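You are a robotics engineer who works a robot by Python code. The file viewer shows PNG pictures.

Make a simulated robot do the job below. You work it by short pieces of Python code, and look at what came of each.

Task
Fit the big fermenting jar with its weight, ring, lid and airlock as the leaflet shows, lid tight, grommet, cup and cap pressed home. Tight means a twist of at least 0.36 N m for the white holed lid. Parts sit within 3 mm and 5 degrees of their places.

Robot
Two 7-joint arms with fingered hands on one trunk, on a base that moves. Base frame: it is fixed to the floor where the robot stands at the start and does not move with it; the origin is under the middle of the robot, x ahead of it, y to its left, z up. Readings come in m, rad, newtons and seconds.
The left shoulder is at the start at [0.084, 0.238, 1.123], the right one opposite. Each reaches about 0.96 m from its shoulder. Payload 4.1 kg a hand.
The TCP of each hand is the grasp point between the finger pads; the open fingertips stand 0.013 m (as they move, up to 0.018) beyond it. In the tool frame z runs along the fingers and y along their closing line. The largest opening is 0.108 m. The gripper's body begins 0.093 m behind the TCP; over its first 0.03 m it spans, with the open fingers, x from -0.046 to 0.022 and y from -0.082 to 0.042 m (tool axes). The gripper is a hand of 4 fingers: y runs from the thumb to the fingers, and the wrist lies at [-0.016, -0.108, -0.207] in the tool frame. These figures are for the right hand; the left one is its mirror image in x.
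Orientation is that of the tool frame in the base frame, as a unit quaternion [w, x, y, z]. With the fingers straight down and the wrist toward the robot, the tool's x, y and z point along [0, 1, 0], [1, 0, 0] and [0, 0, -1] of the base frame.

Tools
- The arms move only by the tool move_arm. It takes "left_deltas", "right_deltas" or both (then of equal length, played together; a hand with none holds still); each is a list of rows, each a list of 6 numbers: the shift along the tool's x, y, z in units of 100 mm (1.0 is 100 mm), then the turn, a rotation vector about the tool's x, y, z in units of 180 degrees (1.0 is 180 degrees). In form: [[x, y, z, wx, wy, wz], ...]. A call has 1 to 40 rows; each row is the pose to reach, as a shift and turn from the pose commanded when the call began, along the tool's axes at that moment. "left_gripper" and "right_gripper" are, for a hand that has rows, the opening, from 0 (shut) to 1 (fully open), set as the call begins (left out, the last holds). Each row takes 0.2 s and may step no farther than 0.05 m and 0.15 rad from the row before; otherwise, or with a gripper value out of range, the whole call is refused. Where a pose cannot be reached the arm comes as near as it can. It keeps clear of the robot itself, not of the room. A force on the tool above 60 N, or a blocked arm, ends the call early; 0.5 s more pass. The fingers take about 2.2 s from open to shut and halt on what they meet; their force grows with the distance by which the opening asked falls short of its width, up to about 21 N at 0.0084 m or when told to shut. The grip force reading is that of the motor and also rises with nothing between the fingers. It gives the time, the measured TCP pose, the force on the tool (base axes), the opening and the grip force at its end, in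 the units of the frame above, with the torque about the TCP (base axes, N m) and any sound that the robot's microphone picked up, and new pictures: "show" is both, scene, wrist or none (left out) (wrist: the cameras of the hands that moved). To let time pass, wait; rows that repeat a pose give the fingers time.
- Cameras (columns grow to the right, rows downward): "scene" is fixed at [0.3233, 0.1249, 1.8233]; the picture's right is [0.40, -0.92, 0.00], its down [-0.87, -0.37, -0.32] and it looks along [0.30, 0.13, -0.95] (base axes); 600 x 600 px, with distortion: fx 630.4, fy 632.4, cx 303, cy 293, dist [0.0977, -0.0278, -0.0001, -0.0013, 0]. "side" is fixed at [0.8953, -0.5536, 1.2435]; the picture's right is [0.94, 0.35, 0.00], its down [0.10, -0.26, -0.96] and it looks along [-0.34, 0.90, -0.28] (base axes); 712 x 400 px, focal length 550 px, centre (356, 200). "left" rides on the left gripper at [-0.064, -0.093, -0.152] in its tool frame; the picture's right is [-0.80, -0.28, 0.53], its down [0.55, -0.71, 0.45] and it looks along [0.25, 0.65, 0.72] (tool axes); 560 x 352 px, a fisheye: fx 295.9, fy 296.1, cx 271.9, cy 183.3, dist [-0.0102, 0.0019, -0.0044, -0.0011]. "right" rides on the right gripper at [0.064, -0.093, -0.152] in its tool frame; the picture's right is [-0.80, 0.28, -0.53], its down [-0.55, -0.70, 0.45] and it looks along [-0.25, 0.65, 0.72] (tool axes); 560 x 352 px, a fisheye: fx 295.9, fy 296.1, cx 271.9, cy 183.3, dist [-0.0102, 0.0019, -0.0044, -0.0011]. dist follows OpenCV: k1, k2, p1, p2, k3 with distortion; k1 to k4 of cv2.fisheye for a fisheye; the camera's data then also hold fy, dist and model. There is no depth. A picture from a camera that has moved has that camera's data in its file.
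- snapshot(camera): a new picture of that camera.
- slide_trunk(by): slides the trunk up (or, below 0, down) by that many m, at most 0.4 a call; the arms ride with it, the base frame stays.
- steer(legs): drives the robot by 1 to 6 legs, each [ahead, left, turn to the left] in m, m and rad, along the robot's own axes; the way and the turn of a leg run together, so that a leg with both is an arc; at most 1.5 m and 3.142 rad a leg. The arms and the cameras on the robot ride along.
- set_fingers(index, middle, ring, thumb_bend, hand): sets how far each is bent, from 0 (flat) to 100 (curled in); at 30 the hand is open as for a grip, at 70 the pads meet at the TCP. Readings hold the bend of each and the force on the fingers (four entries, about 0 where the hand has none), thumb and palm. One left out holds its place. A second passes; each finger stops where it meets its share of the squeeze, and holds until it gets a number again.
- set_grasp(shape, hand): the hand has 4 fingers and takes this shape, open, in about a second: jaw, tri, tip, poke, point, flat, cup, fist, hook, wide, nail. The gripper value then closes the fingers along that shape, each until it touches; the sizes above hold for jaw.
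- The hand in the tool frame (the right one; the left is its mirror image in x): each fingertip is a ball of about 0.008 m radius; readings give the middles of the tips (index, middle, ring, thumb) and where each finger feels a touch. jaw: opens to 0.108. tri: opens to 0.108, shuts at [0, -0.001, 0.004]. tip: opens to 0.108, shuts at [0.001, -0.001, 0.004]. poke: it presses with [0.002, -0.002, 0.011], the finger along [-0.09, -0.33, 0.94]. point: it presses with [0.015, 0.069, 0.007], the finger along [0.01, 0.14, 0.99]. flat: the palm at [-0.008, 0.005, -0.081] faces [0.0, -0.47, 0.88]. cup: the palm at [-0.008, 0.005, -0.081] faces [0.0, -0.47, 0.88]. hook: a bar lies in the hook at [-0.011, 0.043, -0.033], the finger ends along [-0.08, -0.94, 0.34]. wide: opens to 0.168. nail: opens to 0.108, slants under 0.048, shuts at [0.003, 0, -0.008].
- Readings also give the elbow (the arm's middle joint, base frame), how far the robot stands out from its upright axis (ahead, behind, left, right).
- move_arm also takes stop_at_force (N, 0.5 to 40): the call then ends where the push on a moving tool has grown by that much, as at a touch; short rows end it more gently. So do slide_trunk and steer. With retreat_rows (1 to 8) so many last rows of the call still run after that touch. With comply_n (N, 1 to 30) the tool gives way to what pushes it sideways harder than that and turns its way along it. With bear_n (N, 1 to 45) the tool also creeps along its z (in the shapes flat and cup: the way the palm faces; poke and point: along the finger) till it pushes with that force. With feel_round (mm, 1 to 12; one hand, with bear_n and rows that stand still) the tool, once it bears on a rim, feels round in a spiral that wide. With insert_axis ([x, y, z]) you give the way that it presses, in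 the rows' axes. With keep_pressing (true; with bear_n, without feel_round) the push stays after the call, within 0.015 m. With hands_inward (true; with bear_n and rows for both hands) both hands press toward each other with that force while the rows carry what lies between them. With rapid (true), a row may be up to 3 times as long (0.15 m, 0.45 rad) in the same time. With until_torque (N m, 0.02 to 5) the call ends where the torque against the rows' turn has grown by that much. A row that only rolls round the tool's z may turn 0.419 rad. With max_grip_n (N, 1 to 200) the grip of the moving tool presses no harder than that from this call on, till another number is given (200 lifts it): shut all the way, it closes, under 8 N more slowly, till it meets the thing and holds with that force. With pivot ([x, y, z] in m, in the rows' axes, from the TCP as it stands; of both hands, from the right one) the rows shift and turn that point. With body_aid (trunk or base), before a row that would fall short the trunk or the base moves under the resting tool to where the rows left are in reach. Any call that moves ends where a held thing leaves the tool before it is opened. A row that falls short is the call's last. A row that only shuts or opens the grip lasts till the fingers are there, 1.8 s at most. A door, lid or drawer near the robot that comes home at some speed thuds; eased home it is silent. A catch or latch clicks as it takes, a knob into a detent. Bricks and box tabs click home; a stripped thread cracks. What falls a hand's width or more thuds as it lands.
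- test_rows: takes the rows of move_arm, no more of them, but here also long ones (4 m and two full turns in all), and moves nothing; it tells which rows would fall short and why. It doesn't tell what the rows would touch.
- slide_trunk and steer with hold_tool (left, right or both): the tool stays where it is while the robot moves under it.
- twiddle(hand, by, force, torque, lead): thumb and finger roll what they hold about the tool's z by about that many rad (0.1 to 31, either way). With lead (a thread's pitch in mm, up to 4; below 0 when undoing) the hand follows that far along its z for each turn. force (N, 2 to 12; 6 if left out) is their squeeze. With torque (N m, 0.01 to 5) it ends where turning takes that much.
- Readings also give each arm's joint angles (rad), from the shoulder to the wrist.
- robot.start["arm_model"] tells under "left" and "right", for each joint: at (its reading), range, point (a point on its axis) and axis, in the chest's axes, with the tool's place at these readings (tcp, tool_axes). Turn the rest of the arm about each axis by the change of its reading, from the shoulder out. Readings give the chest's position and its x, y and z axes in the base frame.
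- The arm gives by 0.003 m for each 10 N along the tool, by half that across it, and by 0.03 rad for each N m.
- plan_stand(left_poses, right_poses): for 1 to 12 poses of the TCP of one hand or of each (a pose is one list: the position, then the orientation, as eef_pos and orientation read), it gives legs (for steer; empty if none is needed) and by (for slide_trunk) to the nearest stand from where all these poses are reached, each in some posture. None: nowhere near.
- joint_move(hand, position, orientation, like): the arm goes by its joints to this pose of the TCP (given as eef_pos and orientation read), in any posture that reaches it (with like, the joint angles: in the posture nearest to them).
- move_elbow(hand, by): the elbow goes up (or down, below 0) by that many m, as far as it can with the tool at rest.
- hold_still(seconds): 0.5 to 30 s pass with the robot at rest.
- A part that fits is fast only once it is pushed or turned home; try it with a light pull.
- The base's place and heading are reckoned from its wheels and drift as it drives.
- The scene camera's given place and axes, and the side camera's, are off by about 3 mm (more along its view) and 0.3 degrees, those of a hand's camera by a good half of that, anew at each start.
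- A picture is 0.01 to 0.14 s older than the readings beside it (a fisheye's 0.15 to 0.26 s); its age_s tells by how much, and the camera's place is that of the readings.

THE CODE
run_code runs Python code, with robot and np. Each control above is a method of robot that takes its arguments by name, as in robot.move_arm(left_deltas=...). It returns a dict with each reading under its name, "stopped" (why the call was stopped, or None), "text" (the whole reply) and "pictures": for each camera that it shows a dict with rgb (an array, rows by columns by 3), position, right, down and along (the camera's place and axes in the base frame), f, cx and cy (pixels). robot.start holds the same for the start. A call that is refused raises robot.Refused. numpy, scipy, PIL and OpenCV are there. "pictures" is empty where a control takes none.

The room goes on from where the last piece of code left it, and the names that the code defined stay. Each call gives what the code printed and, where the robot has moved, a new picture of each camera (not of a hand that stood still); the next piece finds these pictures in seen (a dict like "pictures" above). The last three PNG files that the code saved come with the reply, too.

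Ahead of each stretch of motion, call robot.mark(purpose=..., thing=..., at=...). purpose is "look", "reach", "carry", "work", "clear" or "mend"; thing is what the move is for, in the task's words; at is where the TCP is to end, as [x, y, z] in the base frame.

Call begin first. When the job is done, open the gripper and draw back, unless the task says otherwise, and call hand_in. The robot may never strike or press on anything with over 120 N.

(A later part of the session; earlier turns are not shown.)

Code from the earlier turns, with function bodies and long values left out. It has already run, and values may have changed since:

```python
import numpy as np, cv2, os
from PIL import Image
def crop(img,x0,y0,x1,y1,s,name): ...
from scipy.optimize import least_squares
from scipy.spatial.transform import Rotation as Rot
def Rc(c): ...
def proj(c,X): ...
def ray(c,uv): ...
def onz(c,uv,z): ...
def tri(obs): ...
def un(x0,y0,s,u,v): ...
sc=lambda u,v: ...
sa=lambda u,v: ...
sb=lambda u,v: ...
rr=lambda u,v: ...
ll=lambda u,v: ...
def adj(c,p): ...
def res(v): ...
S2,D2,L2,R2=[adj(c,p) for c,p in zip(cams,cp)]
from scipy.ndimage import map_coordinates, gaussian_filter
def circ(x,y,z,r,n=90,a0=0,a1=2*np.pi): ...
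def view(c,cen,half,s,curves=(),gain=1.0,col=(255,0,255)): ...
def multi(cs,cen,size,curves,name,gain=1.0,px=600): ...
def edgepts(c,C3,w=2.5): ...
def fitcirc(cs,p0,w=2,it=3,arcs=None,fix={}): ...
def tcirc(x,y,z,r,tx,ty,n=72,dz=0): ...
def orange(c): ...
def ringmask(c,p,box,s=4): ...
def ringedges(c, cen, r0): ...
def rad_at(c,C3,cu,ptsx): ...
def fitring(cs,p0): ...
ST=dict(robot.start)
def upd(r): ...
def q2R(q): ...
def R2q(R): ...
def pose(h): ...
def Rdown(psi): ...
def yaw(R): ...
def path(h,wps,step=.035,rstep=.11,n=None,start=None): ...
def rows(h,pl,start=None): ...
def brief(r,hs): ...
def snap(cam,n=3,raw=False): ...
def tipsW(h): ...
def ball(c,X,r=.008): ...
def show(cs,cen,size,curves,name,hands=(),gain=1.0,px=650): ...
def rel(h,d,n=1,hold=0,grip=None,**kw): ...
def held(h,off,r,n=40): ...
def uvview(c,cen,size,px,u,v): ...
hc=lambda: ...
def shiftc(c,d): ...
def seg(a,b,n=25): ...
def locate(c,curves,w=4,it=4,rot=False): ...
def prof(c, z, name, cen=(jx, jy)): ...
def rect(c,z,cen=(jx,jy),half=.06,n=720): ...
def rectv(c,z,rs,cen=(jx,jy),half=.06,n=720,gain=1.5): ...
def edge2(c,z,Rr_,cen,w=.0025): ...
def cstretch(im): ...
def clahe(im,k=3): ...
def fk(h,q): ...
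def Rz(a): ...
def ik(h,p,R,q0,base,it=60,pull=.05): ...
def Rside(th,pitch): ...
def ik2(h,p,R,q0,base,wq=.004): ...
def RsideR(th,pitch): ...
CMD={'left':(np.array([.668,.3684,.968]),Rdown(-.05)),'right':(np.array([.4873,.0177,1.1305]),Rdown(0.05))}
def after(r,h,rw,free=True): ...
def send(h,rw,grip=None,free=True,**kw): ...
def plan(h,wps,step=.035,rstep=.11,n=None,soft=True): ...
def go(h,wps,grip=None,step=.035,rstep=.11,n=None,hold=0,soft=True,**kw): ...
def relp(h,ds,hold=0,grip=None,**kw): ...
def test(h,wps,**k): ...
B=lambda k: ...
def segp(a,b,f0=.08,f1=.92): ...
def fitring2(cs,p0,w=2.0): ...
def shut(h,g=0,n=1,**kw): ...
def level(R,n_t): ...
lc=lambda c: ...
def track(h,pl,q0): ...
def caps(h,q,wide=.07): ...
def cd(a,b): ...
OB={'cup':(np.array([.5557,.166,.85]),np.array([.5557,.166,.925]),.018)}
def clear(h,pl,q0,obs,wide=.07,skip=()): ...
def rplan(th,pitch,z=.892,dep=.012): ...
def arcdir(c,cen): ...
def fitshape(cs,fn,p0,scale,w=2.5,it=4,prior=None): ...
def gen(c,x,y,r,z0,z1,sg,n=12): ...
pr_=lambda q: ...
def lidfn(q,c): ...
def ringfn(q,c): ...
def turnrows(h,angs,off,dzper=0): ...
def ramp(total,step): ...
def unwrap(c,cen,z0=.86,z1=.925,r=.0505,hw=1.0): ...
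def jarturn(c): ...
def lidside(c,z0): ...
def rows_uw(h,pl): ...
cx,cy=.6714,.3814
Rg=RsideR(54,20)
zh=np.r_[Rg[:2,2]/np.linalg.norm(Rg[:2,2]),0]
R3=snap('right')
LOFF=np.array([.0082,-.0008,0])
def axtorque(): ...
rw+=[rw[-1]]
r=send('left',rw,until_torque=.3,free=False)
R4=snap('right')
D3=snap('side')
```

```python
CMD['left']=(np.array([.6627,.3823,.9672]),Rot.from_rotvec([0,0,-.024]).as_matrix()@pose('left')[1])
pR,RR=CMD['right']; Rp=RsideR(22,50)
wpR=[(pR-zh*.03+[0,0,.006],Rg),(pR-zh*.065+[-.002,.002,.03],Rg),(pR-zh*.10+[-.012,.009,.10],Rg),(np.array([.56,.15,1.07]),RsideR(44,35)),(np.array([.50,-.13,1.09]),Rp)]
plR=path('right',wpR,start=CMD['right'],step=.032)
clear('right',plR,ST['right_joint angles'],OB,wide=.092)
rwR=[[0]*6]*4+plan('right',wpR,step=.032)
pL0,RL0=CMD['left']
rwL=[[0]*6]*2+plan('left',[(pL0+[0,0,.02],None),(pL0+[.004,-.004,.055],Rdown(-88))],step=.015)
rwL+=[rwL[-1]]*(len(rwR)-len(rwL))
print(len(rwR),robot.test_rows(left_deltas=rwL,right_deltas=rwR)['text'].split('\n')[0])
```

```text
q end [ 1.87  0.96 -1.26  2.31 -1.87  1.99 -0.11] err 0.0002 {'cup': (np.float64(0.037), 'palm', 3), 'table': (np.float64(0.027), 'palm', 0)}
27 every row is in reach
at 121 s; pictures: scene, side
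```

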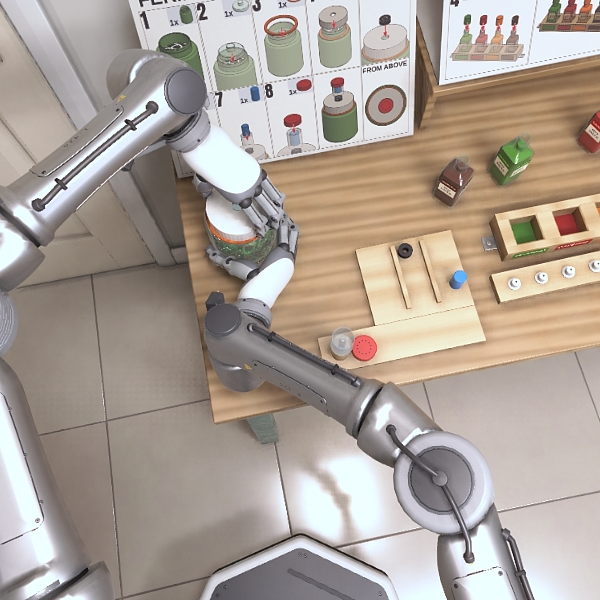

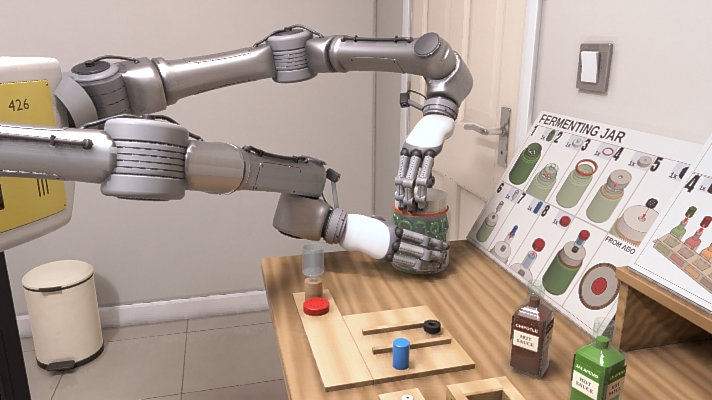

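```python
robot.mark(purpose='clear',thing='white holed lid and fermenting jar',at=[.50,-.13,1.09])
r=upd(robot.move_arm(left_deltas=rwL,right_deltas=rwR,left_gripper=1,right_gripper=.9)); brief(r,['left','right']); after(r,'left',rwL); after(r,'right',rwR)
robot.mark(purpose='reach',thing='grommet',at=[.7535,.131,.861])
r=upd(robot.set_grasp(shape='tip',hand='left')); brief(r,['left'])
L3=snap('left'); D3=snap('side',5); S3=snap('scene',5); print('jar turn',jarturn(D3))
show([L3,D3,S3,snap('right')],[cx,cy,.95],.08,lc([cx,cy,.973]),'a.png',px=700)
```

```text
t 128.0 stopped: None
left p [0.6656 0.3771 1.0224] yaw -88.1 z [ 0.  0. -1.] F [-0.3, 0.0, 0.6] T [0.0, 0.03, 0.03] w 0.1052 gf 0.0
  tips [[-0.0088, 0.0623, 0.0039], [0.0099, 0.0612, 0.0037], [0.0276, 0.0623, 0.001], [0.0072, -0.0607, 0.0016]] ff [0.0, 0.1, 0.0, 0.1, 0.0, 0.1] bend [30.0, 30.0, 30.0, 32.0]
  q [1.58, 1.274, -1.417, 1.288, 2.419, -1.395, -1.234] elbow [0.3377, 0.5161, 1.2415]
right p [ 0.4972 -0.1322  1.088 ] yaw -68.7 z [ 0.596  0.238 -0.767] F [1.0, -0.6, 0.2] T [0.0, 0.01, 0.03] w 0.1503 gf 0.0
  tips [[0.009, 0.0833, -0.0109], [-0.0101, 0.0836, -0.011], [-0.0271, 0.0842, -0.015], [-0.0095, -0.0818, -0.0113]] ff [0.1, 0.0, 0.0, 0.1, 0.0, 0.0] bend [18.0, 19.0, 17.0, 0.0]
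  q [2.138, 0.967, -1.604, 2.328, -1.798, 1.738, 0.023] elbow [0.3583, -0.3804, 1.3853]
  > left joints allow a turn about the tool's z of: [1.745, -4.363]
  > right joints allow a turn about the tool's z of: [3.665, -0.524]
  meas-cmd left [-1.1 -1.2  0.2] rot [-0.     0.    -0.001]
  meas-cmd right [-2.8 -2.2 -2. ] rot [ 0.005  0.004 -0.012]
t 128.9 stopped: None
left p [0.6655 0.3772 1.0225] yaw -88.1 z [ 0.  0. -1.] F [0.9, -0.2, 0.0] T [-0.01, 0.06, 0.01] w 0.0998 gf 0.0
  tips [[-0.0008, 0.0616, 0.0031], [0.0097, -0.0038, -0.0446], [0.0266, -0.0073, -0.0538], [0.0072, -0.0607, 0.0016]] ff [0.1, 0.1, 0.0, 0.1, 0.0, 0.0] bend [31.0, 90.0, 92.0, 32.0]
  q [1.58, 1.274, -1.417, 1.288, 2.419, -1.395, -1.232] elbow [0.3377, 0.5161, 1.2415]
jar turn (np.float64(-5.2), 0.96)
at 131 s; pictures: scene, right, left, side, a.png
```

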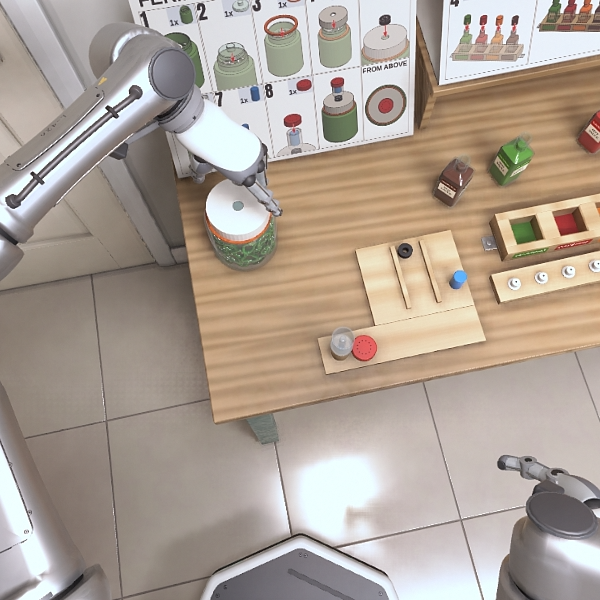

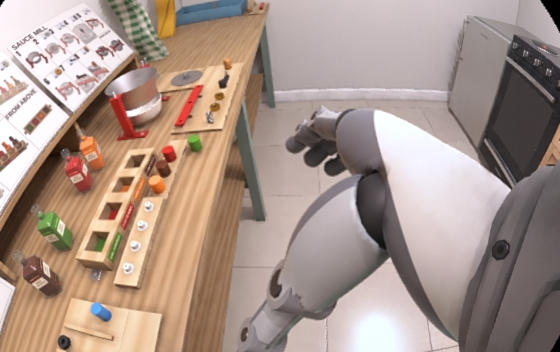

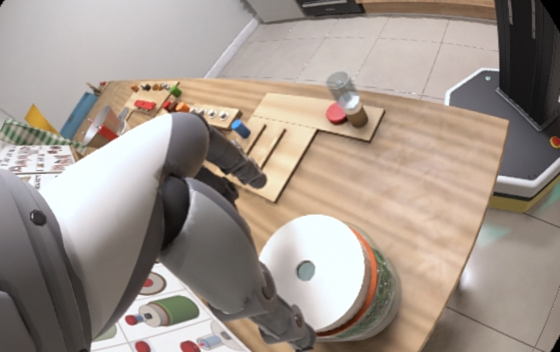

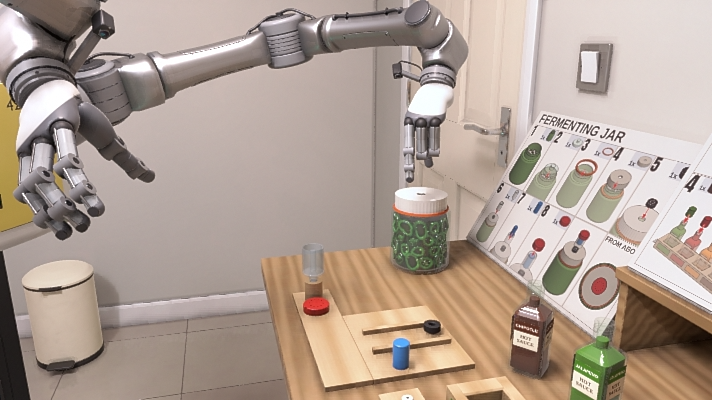

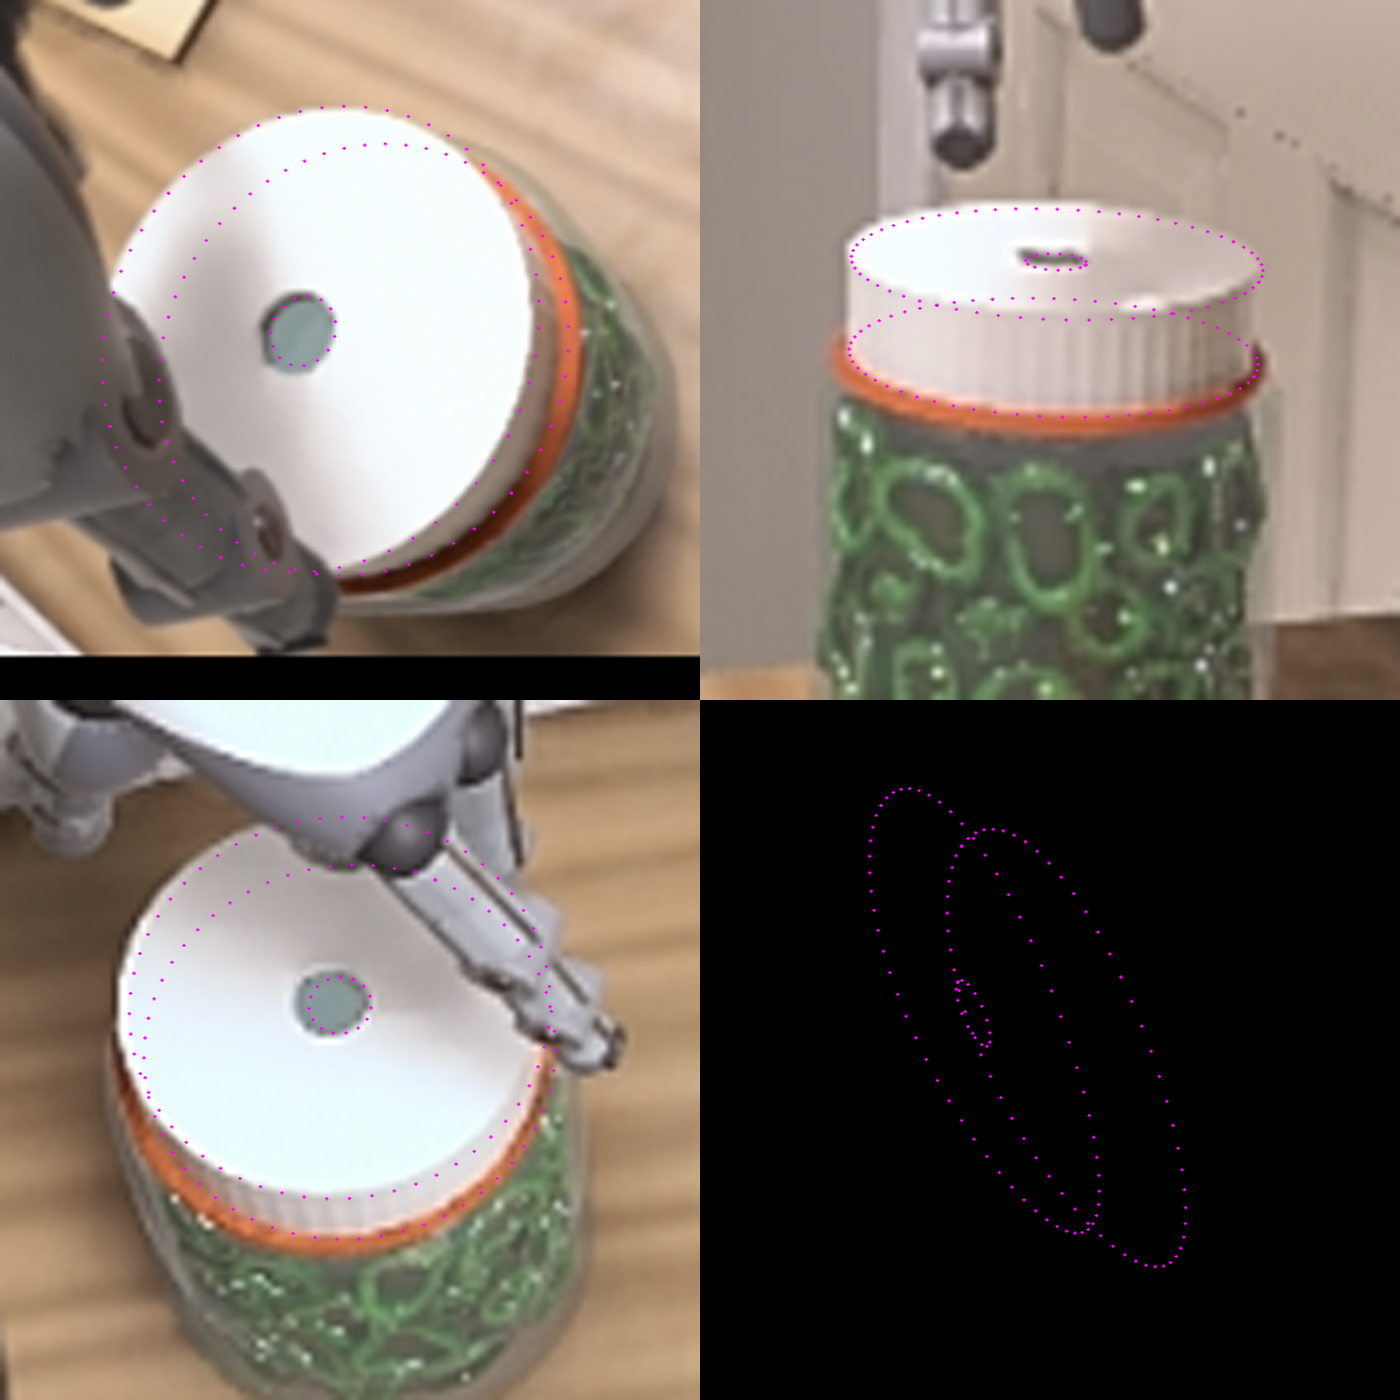

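```python
def topfn(q,c):
    a=arcdir(c,q)
    if c['name']=='scene': return [circ(*q,.0472,60,a+.4,a+4.2)]
    return [circ(*q,.0472,80)]
LID,e=fitshape([S3,D3],topfn,[.6705,.3825,.9735],[.001]*3); print('lid',LID.round(4),e)
print('hole',fitcirc([S3],[*LID,.008],w=1.5,fix={2:LID[2]}), fitcirc([L3],[.6712,.3815,.973,.0082],w=2,fix={2:.973}))
G=np.array([.7535,.1311,.8598])
wp=[([.705,.28,1.02],Rdown(-35)),([.748,.15,.96],Rdown(25)),([G[0]+.001,G[1],.882],Rdown(35))]
clear('left',path('left',wp,start=CMD['left']),ST['left_joint angles'],{'jar':(np.r_[cx,cy,.85],np.r_[cx,cy,.93],.06),**OB},wide=.04); test('left',wp)
r=go('left',wp,grip=.036/.108,hold=1)
L3=snap('left'); D3=snap('side',5)
gc=[circ(*G,.0118,30),circ(G[0],G[1],.851,.0118,30),circ(G[0],G[1],.8464,.008,20)]
show([L3,D3],G+[0,0,.008],.04,gc,'a.png',['left'],px=750)
```

```text
lid [0.6707 0.3839 0.974 ] 0.19354202379952573
hole (array([0.6706, 0.3832, 0.974 , 0.0082]), np.float64(0.1)) (array([0.6728, 0.3811, 0.973 , 0.0082]), np.float64(0.11))
 q end [ 1.82  0.65 -2.04  1.63  1.23 -1.14  2.1 ] err 0.0 {'jar': (np.float64(0.017), 'thumb', 3), 'cup': (np.float64(0.078), 'j6', 22), 'table': (np.float64(0.092), 'palm', 22)}
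every row is in reach
left fingertips at the last pose, as now bent (base frame): [[0.806, 0.165, 0.879], [0.747, 0.136, 0.932], [0.734, 0.149, 0.942], [0.701, 0.102, 0.88]]
t 139.2 stopped: None
left p [0.7551 0.1318 0.8841] yaw 34.8 z [-0.001  0.003 -1.   ] F [0.3, 0.2, 0.3] T [0.01, -0.01, 0.03] w 0.0366 gf 0.1
  tips [[-0.0001, 0.0253, 0.0045], [0.0096, -0.0038, -0.0515], [0.0267, -0.0077, -0.0588], [0.0022, -0.0257, 0.0032]] ff [0.0, 0.1, 0.1, 0.1, 0.0, 0.1] bend [56.0, 93.0, 95.0, 56.0]
  q [1.775, 0.668, -1.983, 1.637, 1.183, -1.183, 2.093] elbow [0.4554, 0.3182, 1.2435]
  > left joints allow a turn about the tool's z of: [1.222, -1.396]
  meas-cmd left [0.6 0.7 2.1] rot [ 0.003  0.001 -0.003]
at 139 s; pictures: scene, left, side, a.png
```

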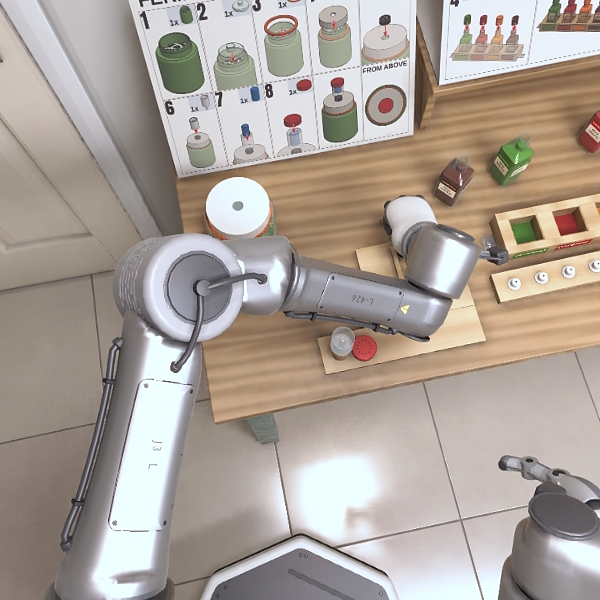

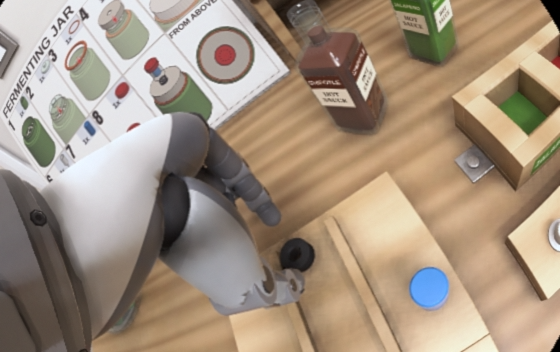

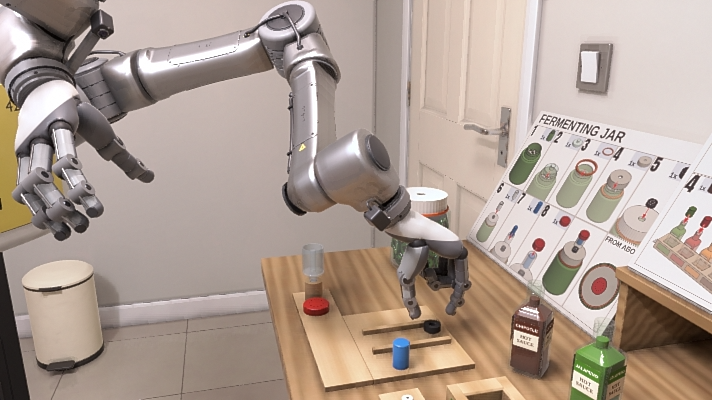

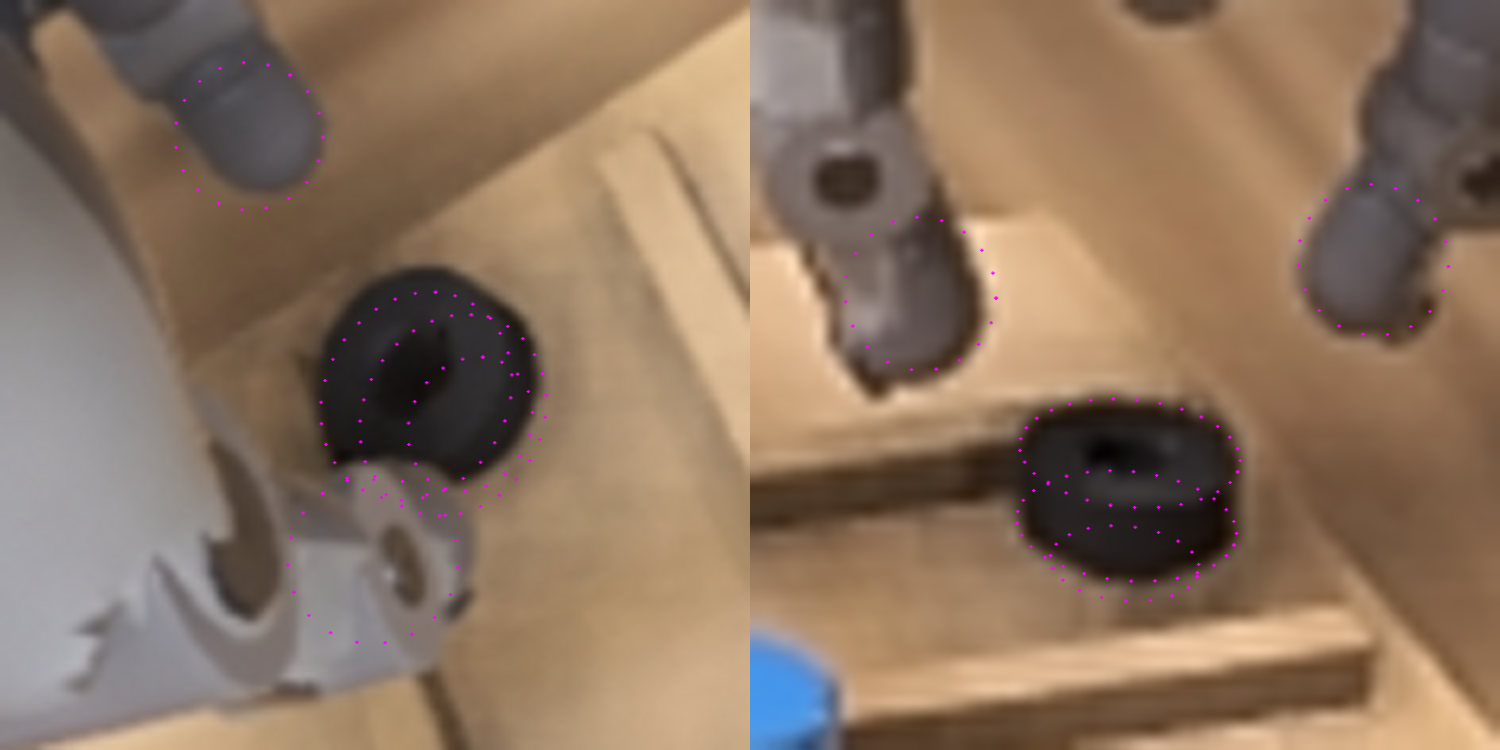

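```python
R=CMD['left'][1]; dl=R@[-.0007,-.0004,0]
r=relp('left',[[dl[0],dl[1],-z] for z in(.004,.011,.017,.020,.0213)],hold=0)
r=shut('left',0,n=3,max_grip_n=9)
L3=snap('left'); D3=snap('side',5)
show([L3,D3],G+[0,0,.002],.04,gc,'a.png',['left'],px=750)
```

```text
t 140.6 stopped: None
left p [0.7551 0.1304 0.8618] yaw 34.8 z [-0.001  0.003 -1.   ] F [-0.1, -0.7, 0.6] T [-0.03, -0.04, 0.01] w 0.0366 gf 0.0
  tips [[-0.0001, 0.0253, 0.0045], [0.0096, -0.0038, -0.0515], [0.0267, -0.0077, -0.0588], [0.0022, -0.0257, 0.0032]] ff [0.1, 0.0, 0.0, 0.0, 0.1, 0.0] bend [56.0, 93.0, 95.0, 56.0]
  q [1.74, 0.651, -1.988, 1.62, 1.15, -1.173, 2.114] elbow [0.4592, 0.3179, 1.2289]
  > left joints allow a turn about the tool's z of: [1.222, -1.396]
  meas-cmd left [ 0.4 -0.1  0.6] rot [ 0.002  0.001 -0.002]
t 142.3 stopped: None
left p [0.755  0.1305 0.8617] yaw 34.8 z [-0.001  0.003 -1.   ] F [-0.2, 0.7, 0.0] T [0.02, -0.02, 0.0] w 0.021 gf 9.0
  tips [[-0.0012, 0.017, 0.0028], [0.0099, -0.0039, -0.0554], [0.0269, -0.0061, -0.0629], [0.0002, -0.0174, 0.0031]] ff [8.7, 0.0, 0.0, 0.0, 8.7, 0.0] bend [62.0, 95.0, 97.0, 63.0]
  q [1.738, 0.653, -1.988, 1.621, 1.15, -1.173, 2.114] elbow [0.4592, 0.3179, 1.2289]
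  > left_mean force: [0.19, 0.21, 0.67]
  > left_touch: [[0.0009, 0.0129, 0.0049], -, -, [0.0005, -0.0104, 0.0027]]
  > right_mean force: [0.03, -0.08, -0.03]
  > left joints allow a turn about the tool's z of: [1.222, -1.396]
  meas-cmd left [0.2 0.  0.3] rot [ 0.002  0.    -0.002]
at 142 s; pictures: scene, left, side, a.png
```

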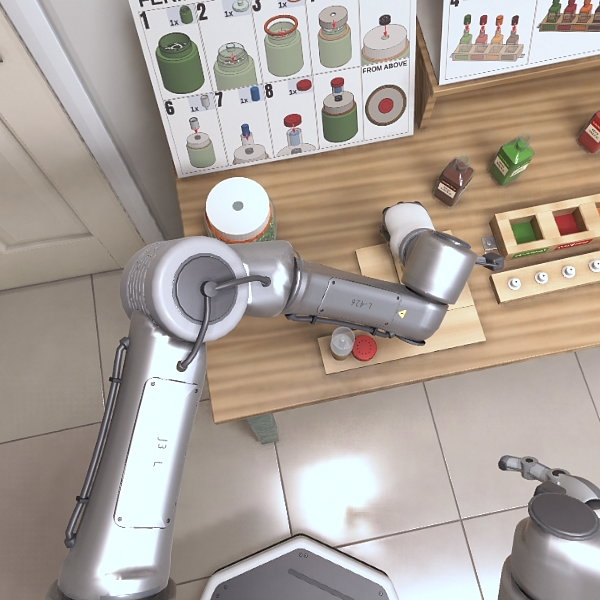

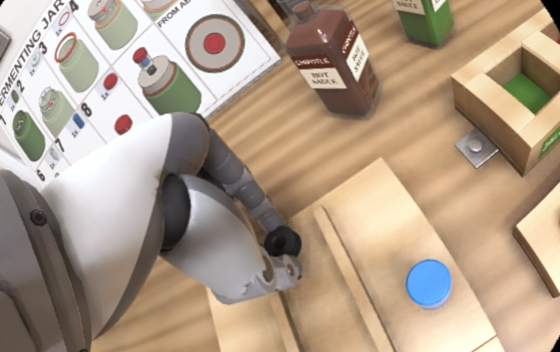

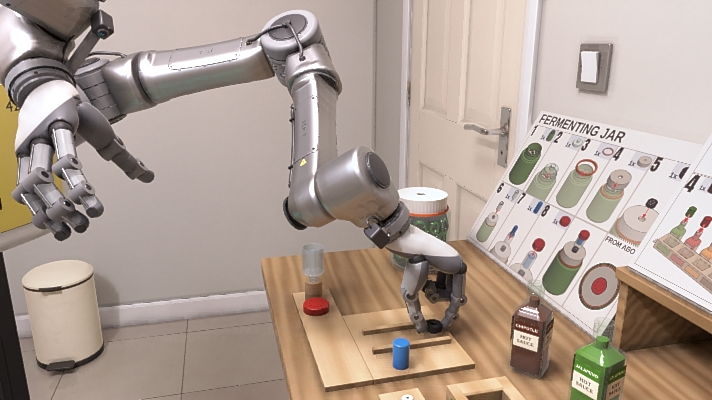

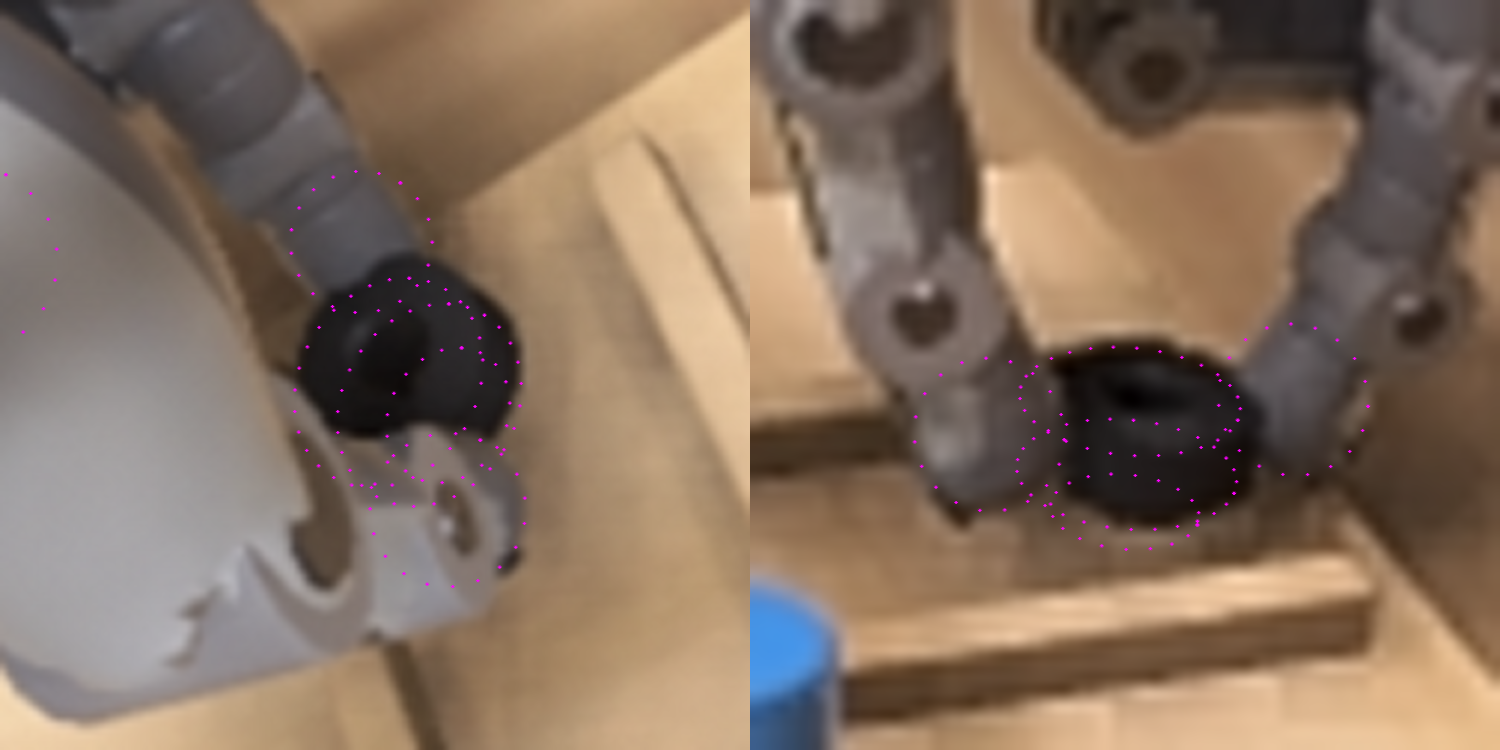

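```python
robot.mark(purpose='carry',thing='grommet',at=[LID[0],LID[1],.99])
r=relp('left',[[0,0,z] for z in(.003,.009,.017,.024,.027)],hold=1)
L3=snap('left',5); D3=snap('side',8)
p,R=pose('left')
def bright(c,g=.55):
    c2=dict(c); c2['rgb']=(255*(c['rgb']/255.)**g).astype(np.uint8); return c2
show([bright(L3),bright(D3)],p-[0,0,.005],.028,[],'a.png',px=750,gain=1.4)
```

```text
t 144.0 stopped: None
left p [0.7542 0.1296 0.8885] yaw 34.8 z [-0.001  0.003 -1.   ] F [-0.1, 0.3, -0.5] T [0.01, 0.0, 0.0] w 0.0198 gf 9.2
  tips [[-0.0001, 0.0175, 0.004], [0.009, -0.0022, -0.063], [0.0269, -0.0038, -0.0709], [0.0002, -0.0174, 0.0031]] ff [8.4, 0.1, 0.0, 0.0, 8.5, 0.0] bend [62.0, 100.0, 100.0, 63.0]
  q [1.782, 0.67, -1.979, 1.641, 1.189, -1.189, 2.091] elbow [0.4519, 0.3206, 1.2439]
  > left_touch: [[-0.0006, 0.013, 0.0044], -, -, [-0.0001, -0.0098, 0.0029]]
  > left joints allow a turn about the tool's z of: [1.222, -1.396]
  meas-cmd left [-0.7 -0.9  0. ] rot [ 0.001  0.    -0.001]
at 144 s; pictures: scene, left, side, a.png
```

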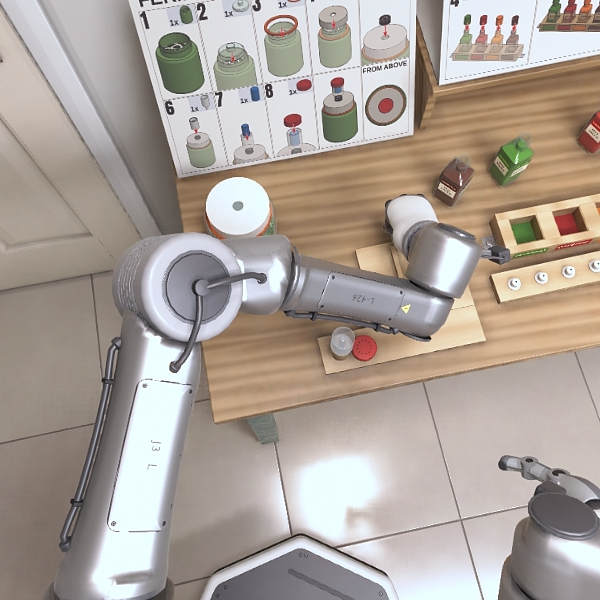

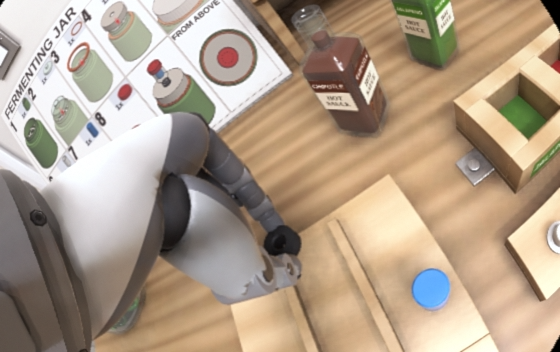

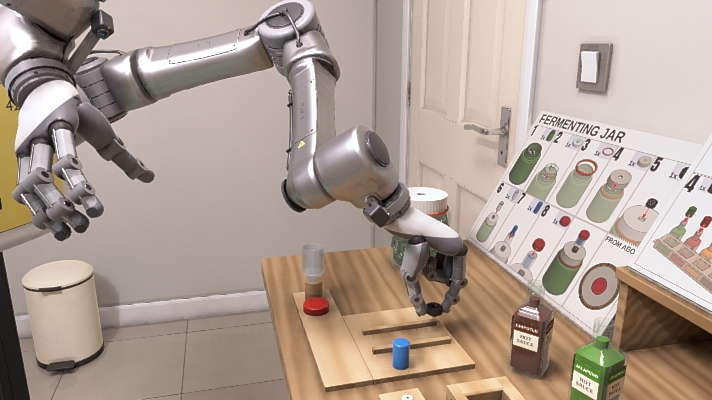

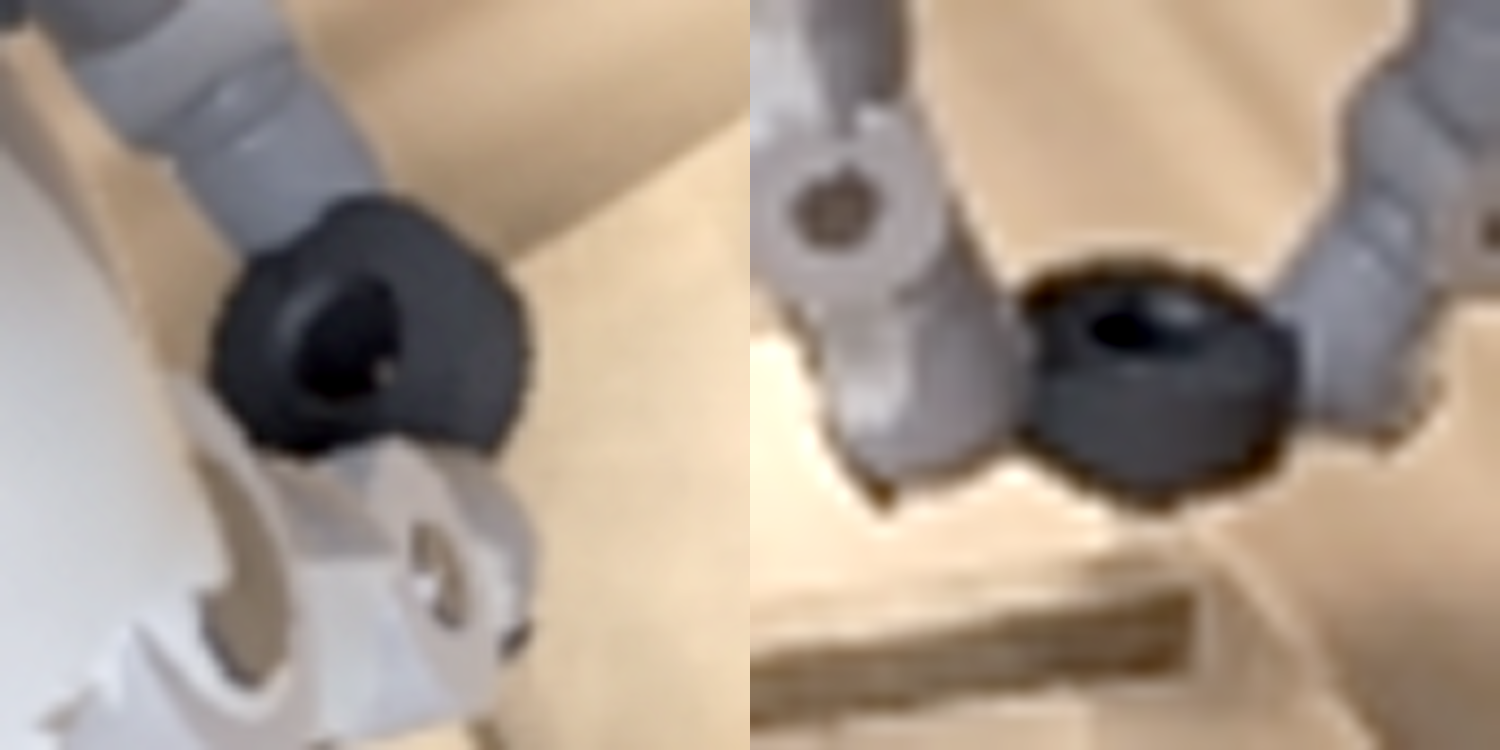

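```python
from scipy.optimize import minimize
def sil(c,parts,box,s=8):
    x0,y0,x1,y1=box; m=np.zeros(((y1-y0)*s,(x1-x0)*s),np.uint8)
    for Pn in parts:
        q=(proj(c,Pn)-[x0,y0]+.5)*s-.5; cv2.fillConvexPoly(m,cv2.convexHull((q*64).astype(np.int32)),255,cv2.LINE_AA,6)
    return cv2.resize(m.astype(np.float32)/255,(x1-x0,y1-y0),interpolation=cv2.INTER_AREA)
def gparts(c3,tx,ty,Rf=.0118,h1=.008,r1=.008,r2=.0055,H=.0133):
    M=Rot.from_rotvec([tx,ty,0]).as_matrix(); T=lambda r,z:circ(0,0,z,r,32)@M.T+c3
    return [np.vstack([T(Rf,0),T(Rf,-h1)]),np.vstack([T(r1,-h1),T(r2,-H)])]
def outline(c,parts,n=70):
    # silhouette points of the union of convex parts, in pixels, with outward normals
    hs=[cv2.convexHull(proj(c,Pn).astype(np.float32)).reshape(-1,2) for Pn in parts]; return hs
def sdist(hs,pts_): return np.array([-max(cv2.pointPolygonTest(h,(float(u),float(v)),True) for h in hs) for u,v in pts_])
def darkedges(c,cen,thr_bg=120,rmax=None):
    cu=proj(c,cen)[0]; g=c['rgb'].astype(float)[...,0]; out=[]; rm=np.linalg.norm(proj(c,np.array(cen)+Rc(c)[0]*.02)[0]-cu)
    for a in np.radians(np.arange(0,360,5)):
        d=np.array([np.cos(a),np.sin(a)]); s=np.arange(rm*.3,rm,.05); v=map_coordinates(g,[cu[1]+s*d[1],cu[0]+s*d[0]],order=1)
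        i=np.argmax(v>45); bg=v[min(len(v)-1,i+40)]; th=(bg+15)/2; i=np.argmax(v>th); out.append([*(cu+s[i]*d),bg,a])
    return np.array(out)
E=darkedges(D2,G-[0,0,.006]); Eg=E[E[:,2]>100]
f=lambda q:sdist(outline(D2,gparts(np.r_[G[0]+q[0],G[1],G[2]+q[1]],0,0,q[2],q[3],.008,q[4],G[2]+q[1]-.8464)),Eg[:,:2])
s=least_squares(f,[0,0,.0118,.008,.0055],diff_step=None,x_scale=.001,loss='soft_l1',f_scale=.2,jac=lambda q:np.array([(f(q+e*1e-4)-f(q-e*1e-4))/2e-4 for e in np.eye(5)]).T); print('shape',s.x.round(4),np.abs(s.fun).mean(),len(Eg))
gs=s.x; GP=lambda c3,tx,ty:gparts(c3,tx,ty,gs[2],gs[3],.008,gs[4],G[2]+gs[1]-.8464)
def fitgrom(cs,c0,bgmin=(100,100),sh=True):
    Es=[darkedges(c,c0-[0,0,.005]) for c in cs]; Es=[E[E[:,2]>b] for E,b in zip(Es,bgmin)]
    def f(q):
        r=[sdist(outline(c,GP(q[:3]+(q[5:8] if c['name']=='left' else 0),q[3],q[4])),E[:,:2])*w for c,E,w in zip(cs,Es,(1,2))]
        return np.concatenate(r+[q[3:5]/.5,q[5:8]/.002])
    st=np.r_[[1e-4]*3,[.01]*2,[1e-4]*3]
    s=least_squares(f,np.r_[c0,0,0,0,0,0],x_scale=st*10,loss='soft_l1',f_scale=.3,jac=lambda q:np.array([(f(q+e*st)-f(q-e*st))/(2*st[i]) for i,e in enumerate(np.eye(8))]).T)
    return s.x,np.abs(s.fun).mean(),Es
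p,R=pose('left'); q,e,Es=fitgrom([L3,D3],p+R@[0,.001,.002],bgmin=(65,100)); print(q.round(4),e,'tilt in tool',R.T@[q[3],q[4],0],'top in tool',R.T@(q[:3]+q[5:8]-p))
ims=[]
for c,E in zip([L3,D3],Es):
    cc=q[:3]+(q[5:8] if c['name']=='left' else 0); h=30 if c['name']=='left' else 14
    im=view(bright(c),cc-[0,0,.005],h,750/2/h,GP(cc,q[3],q[4])); ims.append(cv2.resize(im,(750,750)))
Image.fromarray(np.hstack(ims)).save('a.png')
```

```text
shape [ 0.0001 -0.0039  0.0114  0.0046  0.0045] 0.0769858710999119 36
[ 7.537e-01  1.392e-01  8.801e-01  2.568e-01  2.286e-01  7.100e-03
 -1.000e-04 -4.900e-03] 1.0743680535105862 tilt in tool [0.0411014  0.3413482  0.00039993] top in tool [0.00405631 0.01083085 0.01324061]
at 144 s; pictures: a.png
```

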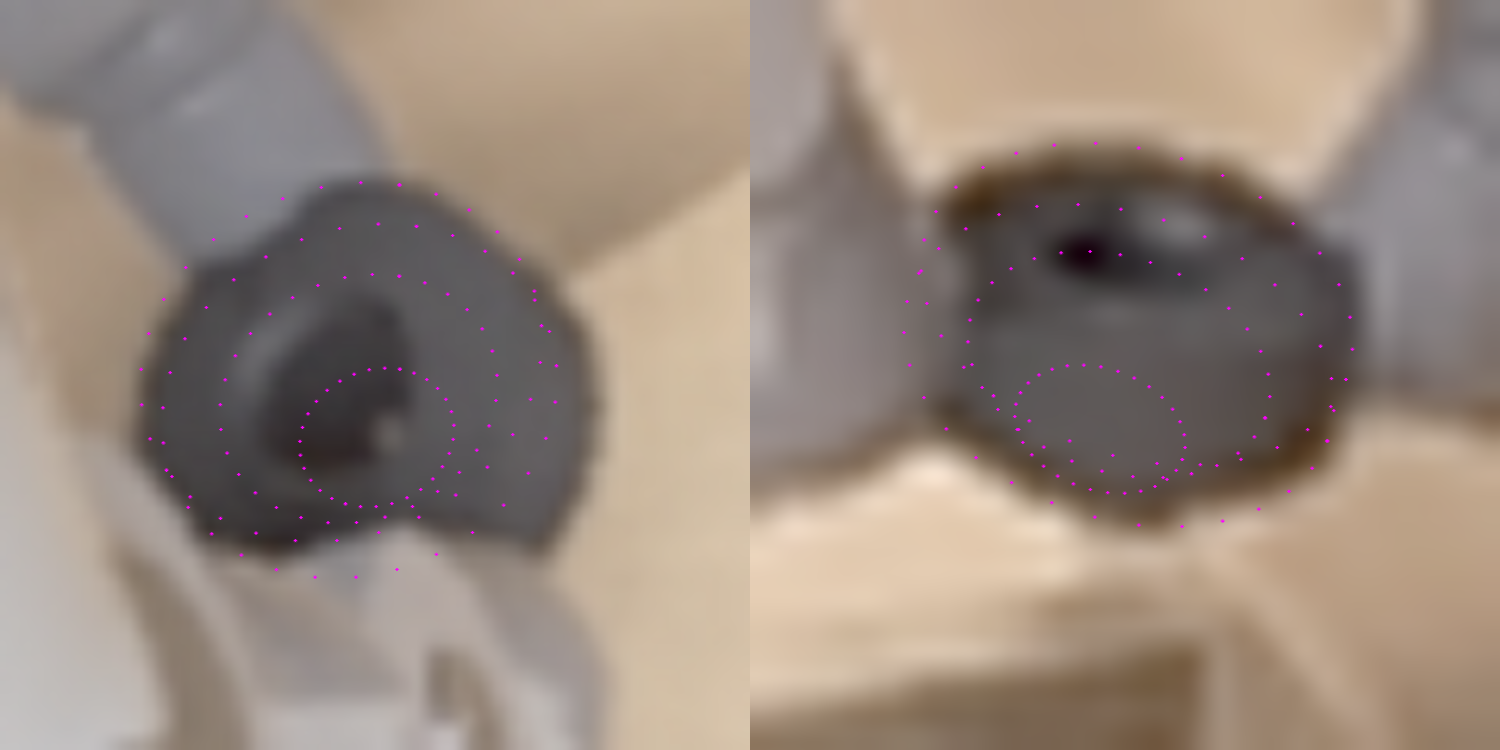

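```python
GP=lambda c3,tx,ty:gparts(c3,tx,ty,.012,.008,.008,.0062,.0133)
def cleanfit(c,c0,ranges,fixdepth=True):
    E=darkedges(c,c0-[0,0,.005]); a=np.degrees(E[:,3]); m=np.zeros(len(E),bool)
    for lo,hi in ranges: m|=((a-lo)%360<=(hi-lo))
    return E[m]
c0=p+R@[0,.001,.0015]
EL=cleanfit(L3,c0,[(-100,30),(160,215)]); ED=cleanfit(D3,c0,[(-135,-50),(35,140)])
def f(q):
    return np.concatenate([sdist(outline(L3,GP(q[:3]+q[5:8],q[3],q[4])),EL[:,:2]),2*sdist(outline(D3,GP(q[:3],q[3],q[4])),ED[:,:2]),q[3:5]/.5,q[5:8]/.001,(q[:3]-c0)/.002])
st=np.r_[[1e-4]*3,[.01]*2,[1e-4]*3]
s=least_squares(f,np.r_[c0,0,0,0,0,0],x_scale=st*10,loss='soft_l1',f_scale=.3,jac=lambda q:np.array([(f(q+e*st)-f(q-e*st))/(2*st[i]) for i,e in enumerate(np.eye(8))]).T); q=s.x
print(q.round(4),np.abs(s.fun).mean(),'tilt in tool',R.T@[q[3],q[4],0],'top in tool',R.T@(q[:3]+q[5:8]-p))
def gv(c,cc,tx,ty,h,px=600):
    M=Rot.from_rotvec([tx,ty,0]).as_matrix()
    return cv2.resize(view(bright(c),cc-[0,0,.005],h,px/2/h,GP(cc,tx,ty)+[circ(0,0,0,.006,16)@M.T+cc]),(px,px))
im=np.vstack([np.hstack([gv(L3,q[:3]+q[5:8],q[3],q[4],30),gv(D3,q[:3],q[3],q[4],14)]),np.hstack([gv(L3,q[:3]+q[5:8],0,0,30),gv(D2,G,0,0,14)])])
Image.fromarray(im).save('a.png')
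```

```text
[ 7.561e-01  1.329e-01  8.868e-01 -3.809e-01  3.157e-01  2.000e-04
  1.100e-03  3.000e-04] 1.526963594468642 tilt in tool [ 0.47666504 -0.13243022  0.00117475] top in tool [0.00234909 0.0042388  0.00143691]
at 144 s; pictures: a.png
```

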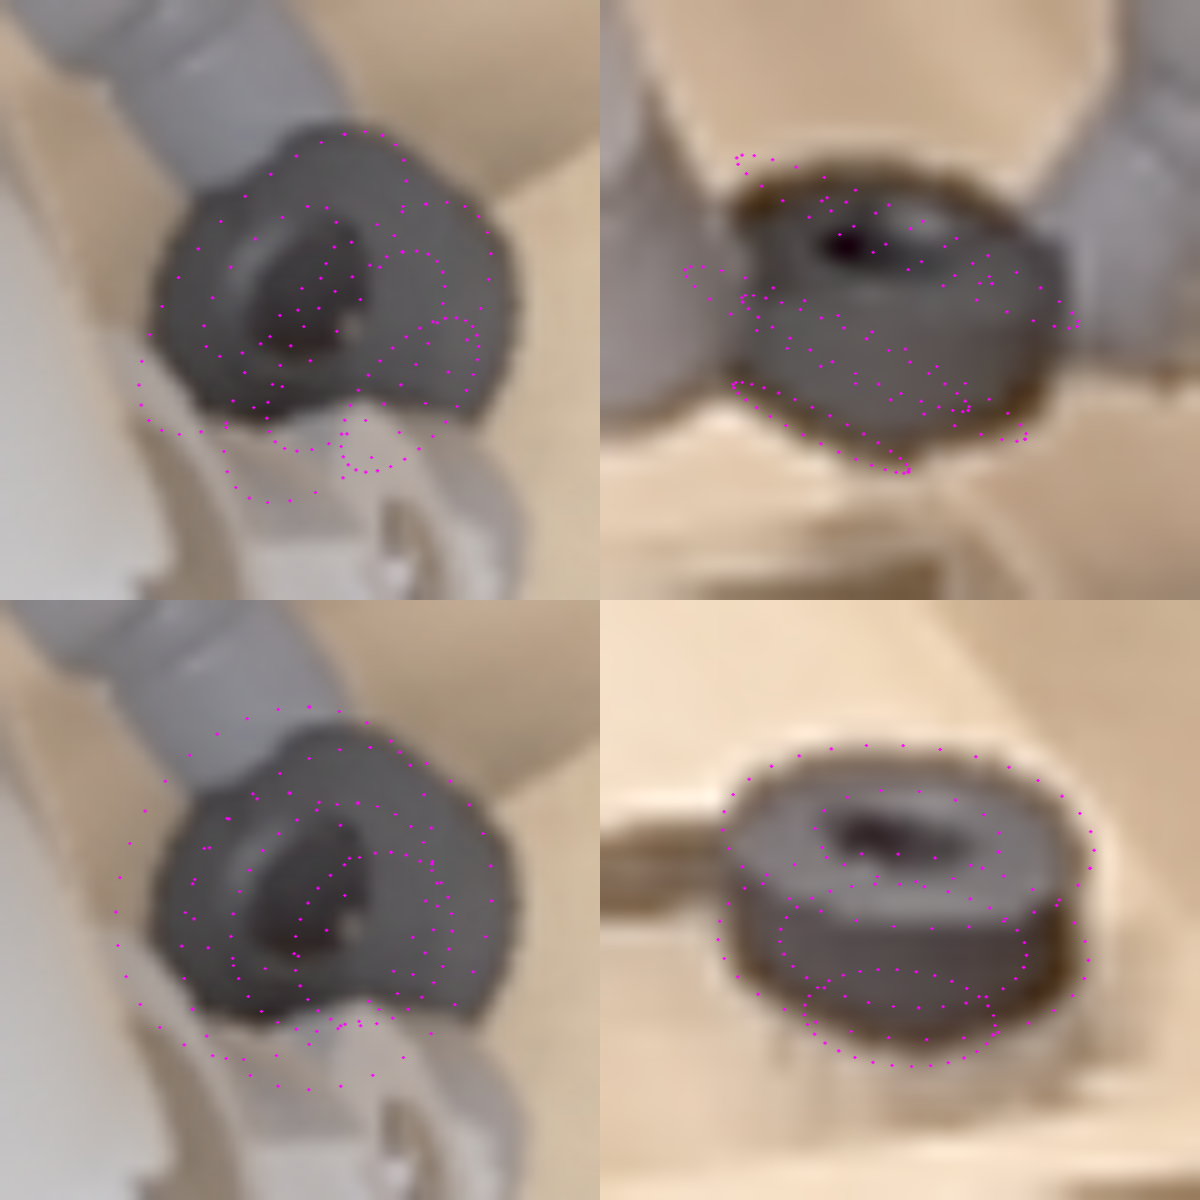

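```python
def darkedges(c,cen,rad=.017):
    cu=proj(c,cen)[0]; g=c['rgb'].astype(float).mean(2); out=[]; rm=np.linalg.norm(proj(c,np.array(cen)+Rc(c)[0]*rad)[0]-cu)
    dk=np.median(map_coordinates(g,(cu[::-1]+np.random.RandomState(0).uniform(-.4,.4,(200,2))*rm).T,order=1))
    for a in np.radians(np.arange(0,360,5)):
        d=np.array([np.cos(a),np.sin(a)]); s=np.arange(rm,rm*.3,-.05); v=map_coordinates(g,[cu[1]+s*d[1],cu[0]+s*d[0]],order=1)
        i=np.argmax(v<dk+20); bg=v[max(0,i-45)]; j=i
        while j>0 and v[j]<(bg+dk)/2: j-=1
        out.append([*(cu+s[j]*d),bg,a])
    return np.array(out)
def lsq(f,x0,st):
    st=np.array(st,float); n=len(st)
    return least_squares(f,x0,x_scale=st*10,loss='soft_l1',f_scale=.3,jac=lambda q:np.array([(f(q+e*st)-f(q-e*st))/(2*st[i]) for i,e in enumerate(np.eye(n))]).T)
E0=cleanfit(D2,G,[(-150,150)])
s=lsq(lambda q:np.r_[sdist(outline(D2,gparts(G+[q[0],0,q[1]],0,0,q[2],q[3],.008,q[4],.0133+q[1])),E0[:,:2]),(q[1])/.002],[0,0,.012,.008,.006],[1e-4]*5); gs=s.x; print('shape',gs.round(4),np.abs(s.fun).mean())
GP=lambda c3,tx,ty:gparts(c3,tx,ty,gs[2],gs[3],.008,gs[4],.0133+gs[1])
def gfit(L3,D3,c0,rl,rd):
    EL=cleanfit(L3,c0,rl); ED=cleanfit(D3,c0,rd)
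    f=lambda q:np.concatenate([sdist(outline(L3,GP(q[:3]+q[5:8],q[3],q[4])),EL[:,:2]),2*sdist(outline(D3,GP(q[:3],q[3],q[4])),ED[:,:2]),q[3:5]/.3,q[5:8]/.002,(q[:3]-c0)/.003])
    s=lsq(f,np.r_[c0,0,0,0,0,0],np.r_[[1e-4]*3,[.01]*2,[1e-4]*3]); return s.x,np.abs(s.fun).mean()
q,e=gfit(L3,D3,c0,[(-100,30),(160,215)],[(-135,-50),(35,140)])
print(q.round(4),e,'tilt in tool',R.T@[q[3],q[4],0],'top in tool',R.T@(q[:3]+q[5:8]-p))
Image.fromarray(np.hstack([gv(L3,q[:3]+q[5:8],q[3],q[4],30,500),gv(D3,q[:3],q[3],q[4],14,500),gv(D2,G+[gs[0],0,gs[1]],0,0,14,500)])).save('a.png')
```

```text
shape [-0.     -0.0001  0.0118  0.0088  0.0054] 0.0951496404742913
[ 7.550e-01  1.319e-01  8.869e-01 -1.120e-02  3.260e-02  9.000e-04
  2.000e-04 -5.000e-04] 0.7205399620607035 tilt in tool [3.31437915e-02 9.36785092e-03 9.74092009e-05] top in tool [0.0011197  0.00290226 0.00203165]
at 144 s; pictures: a.png
```

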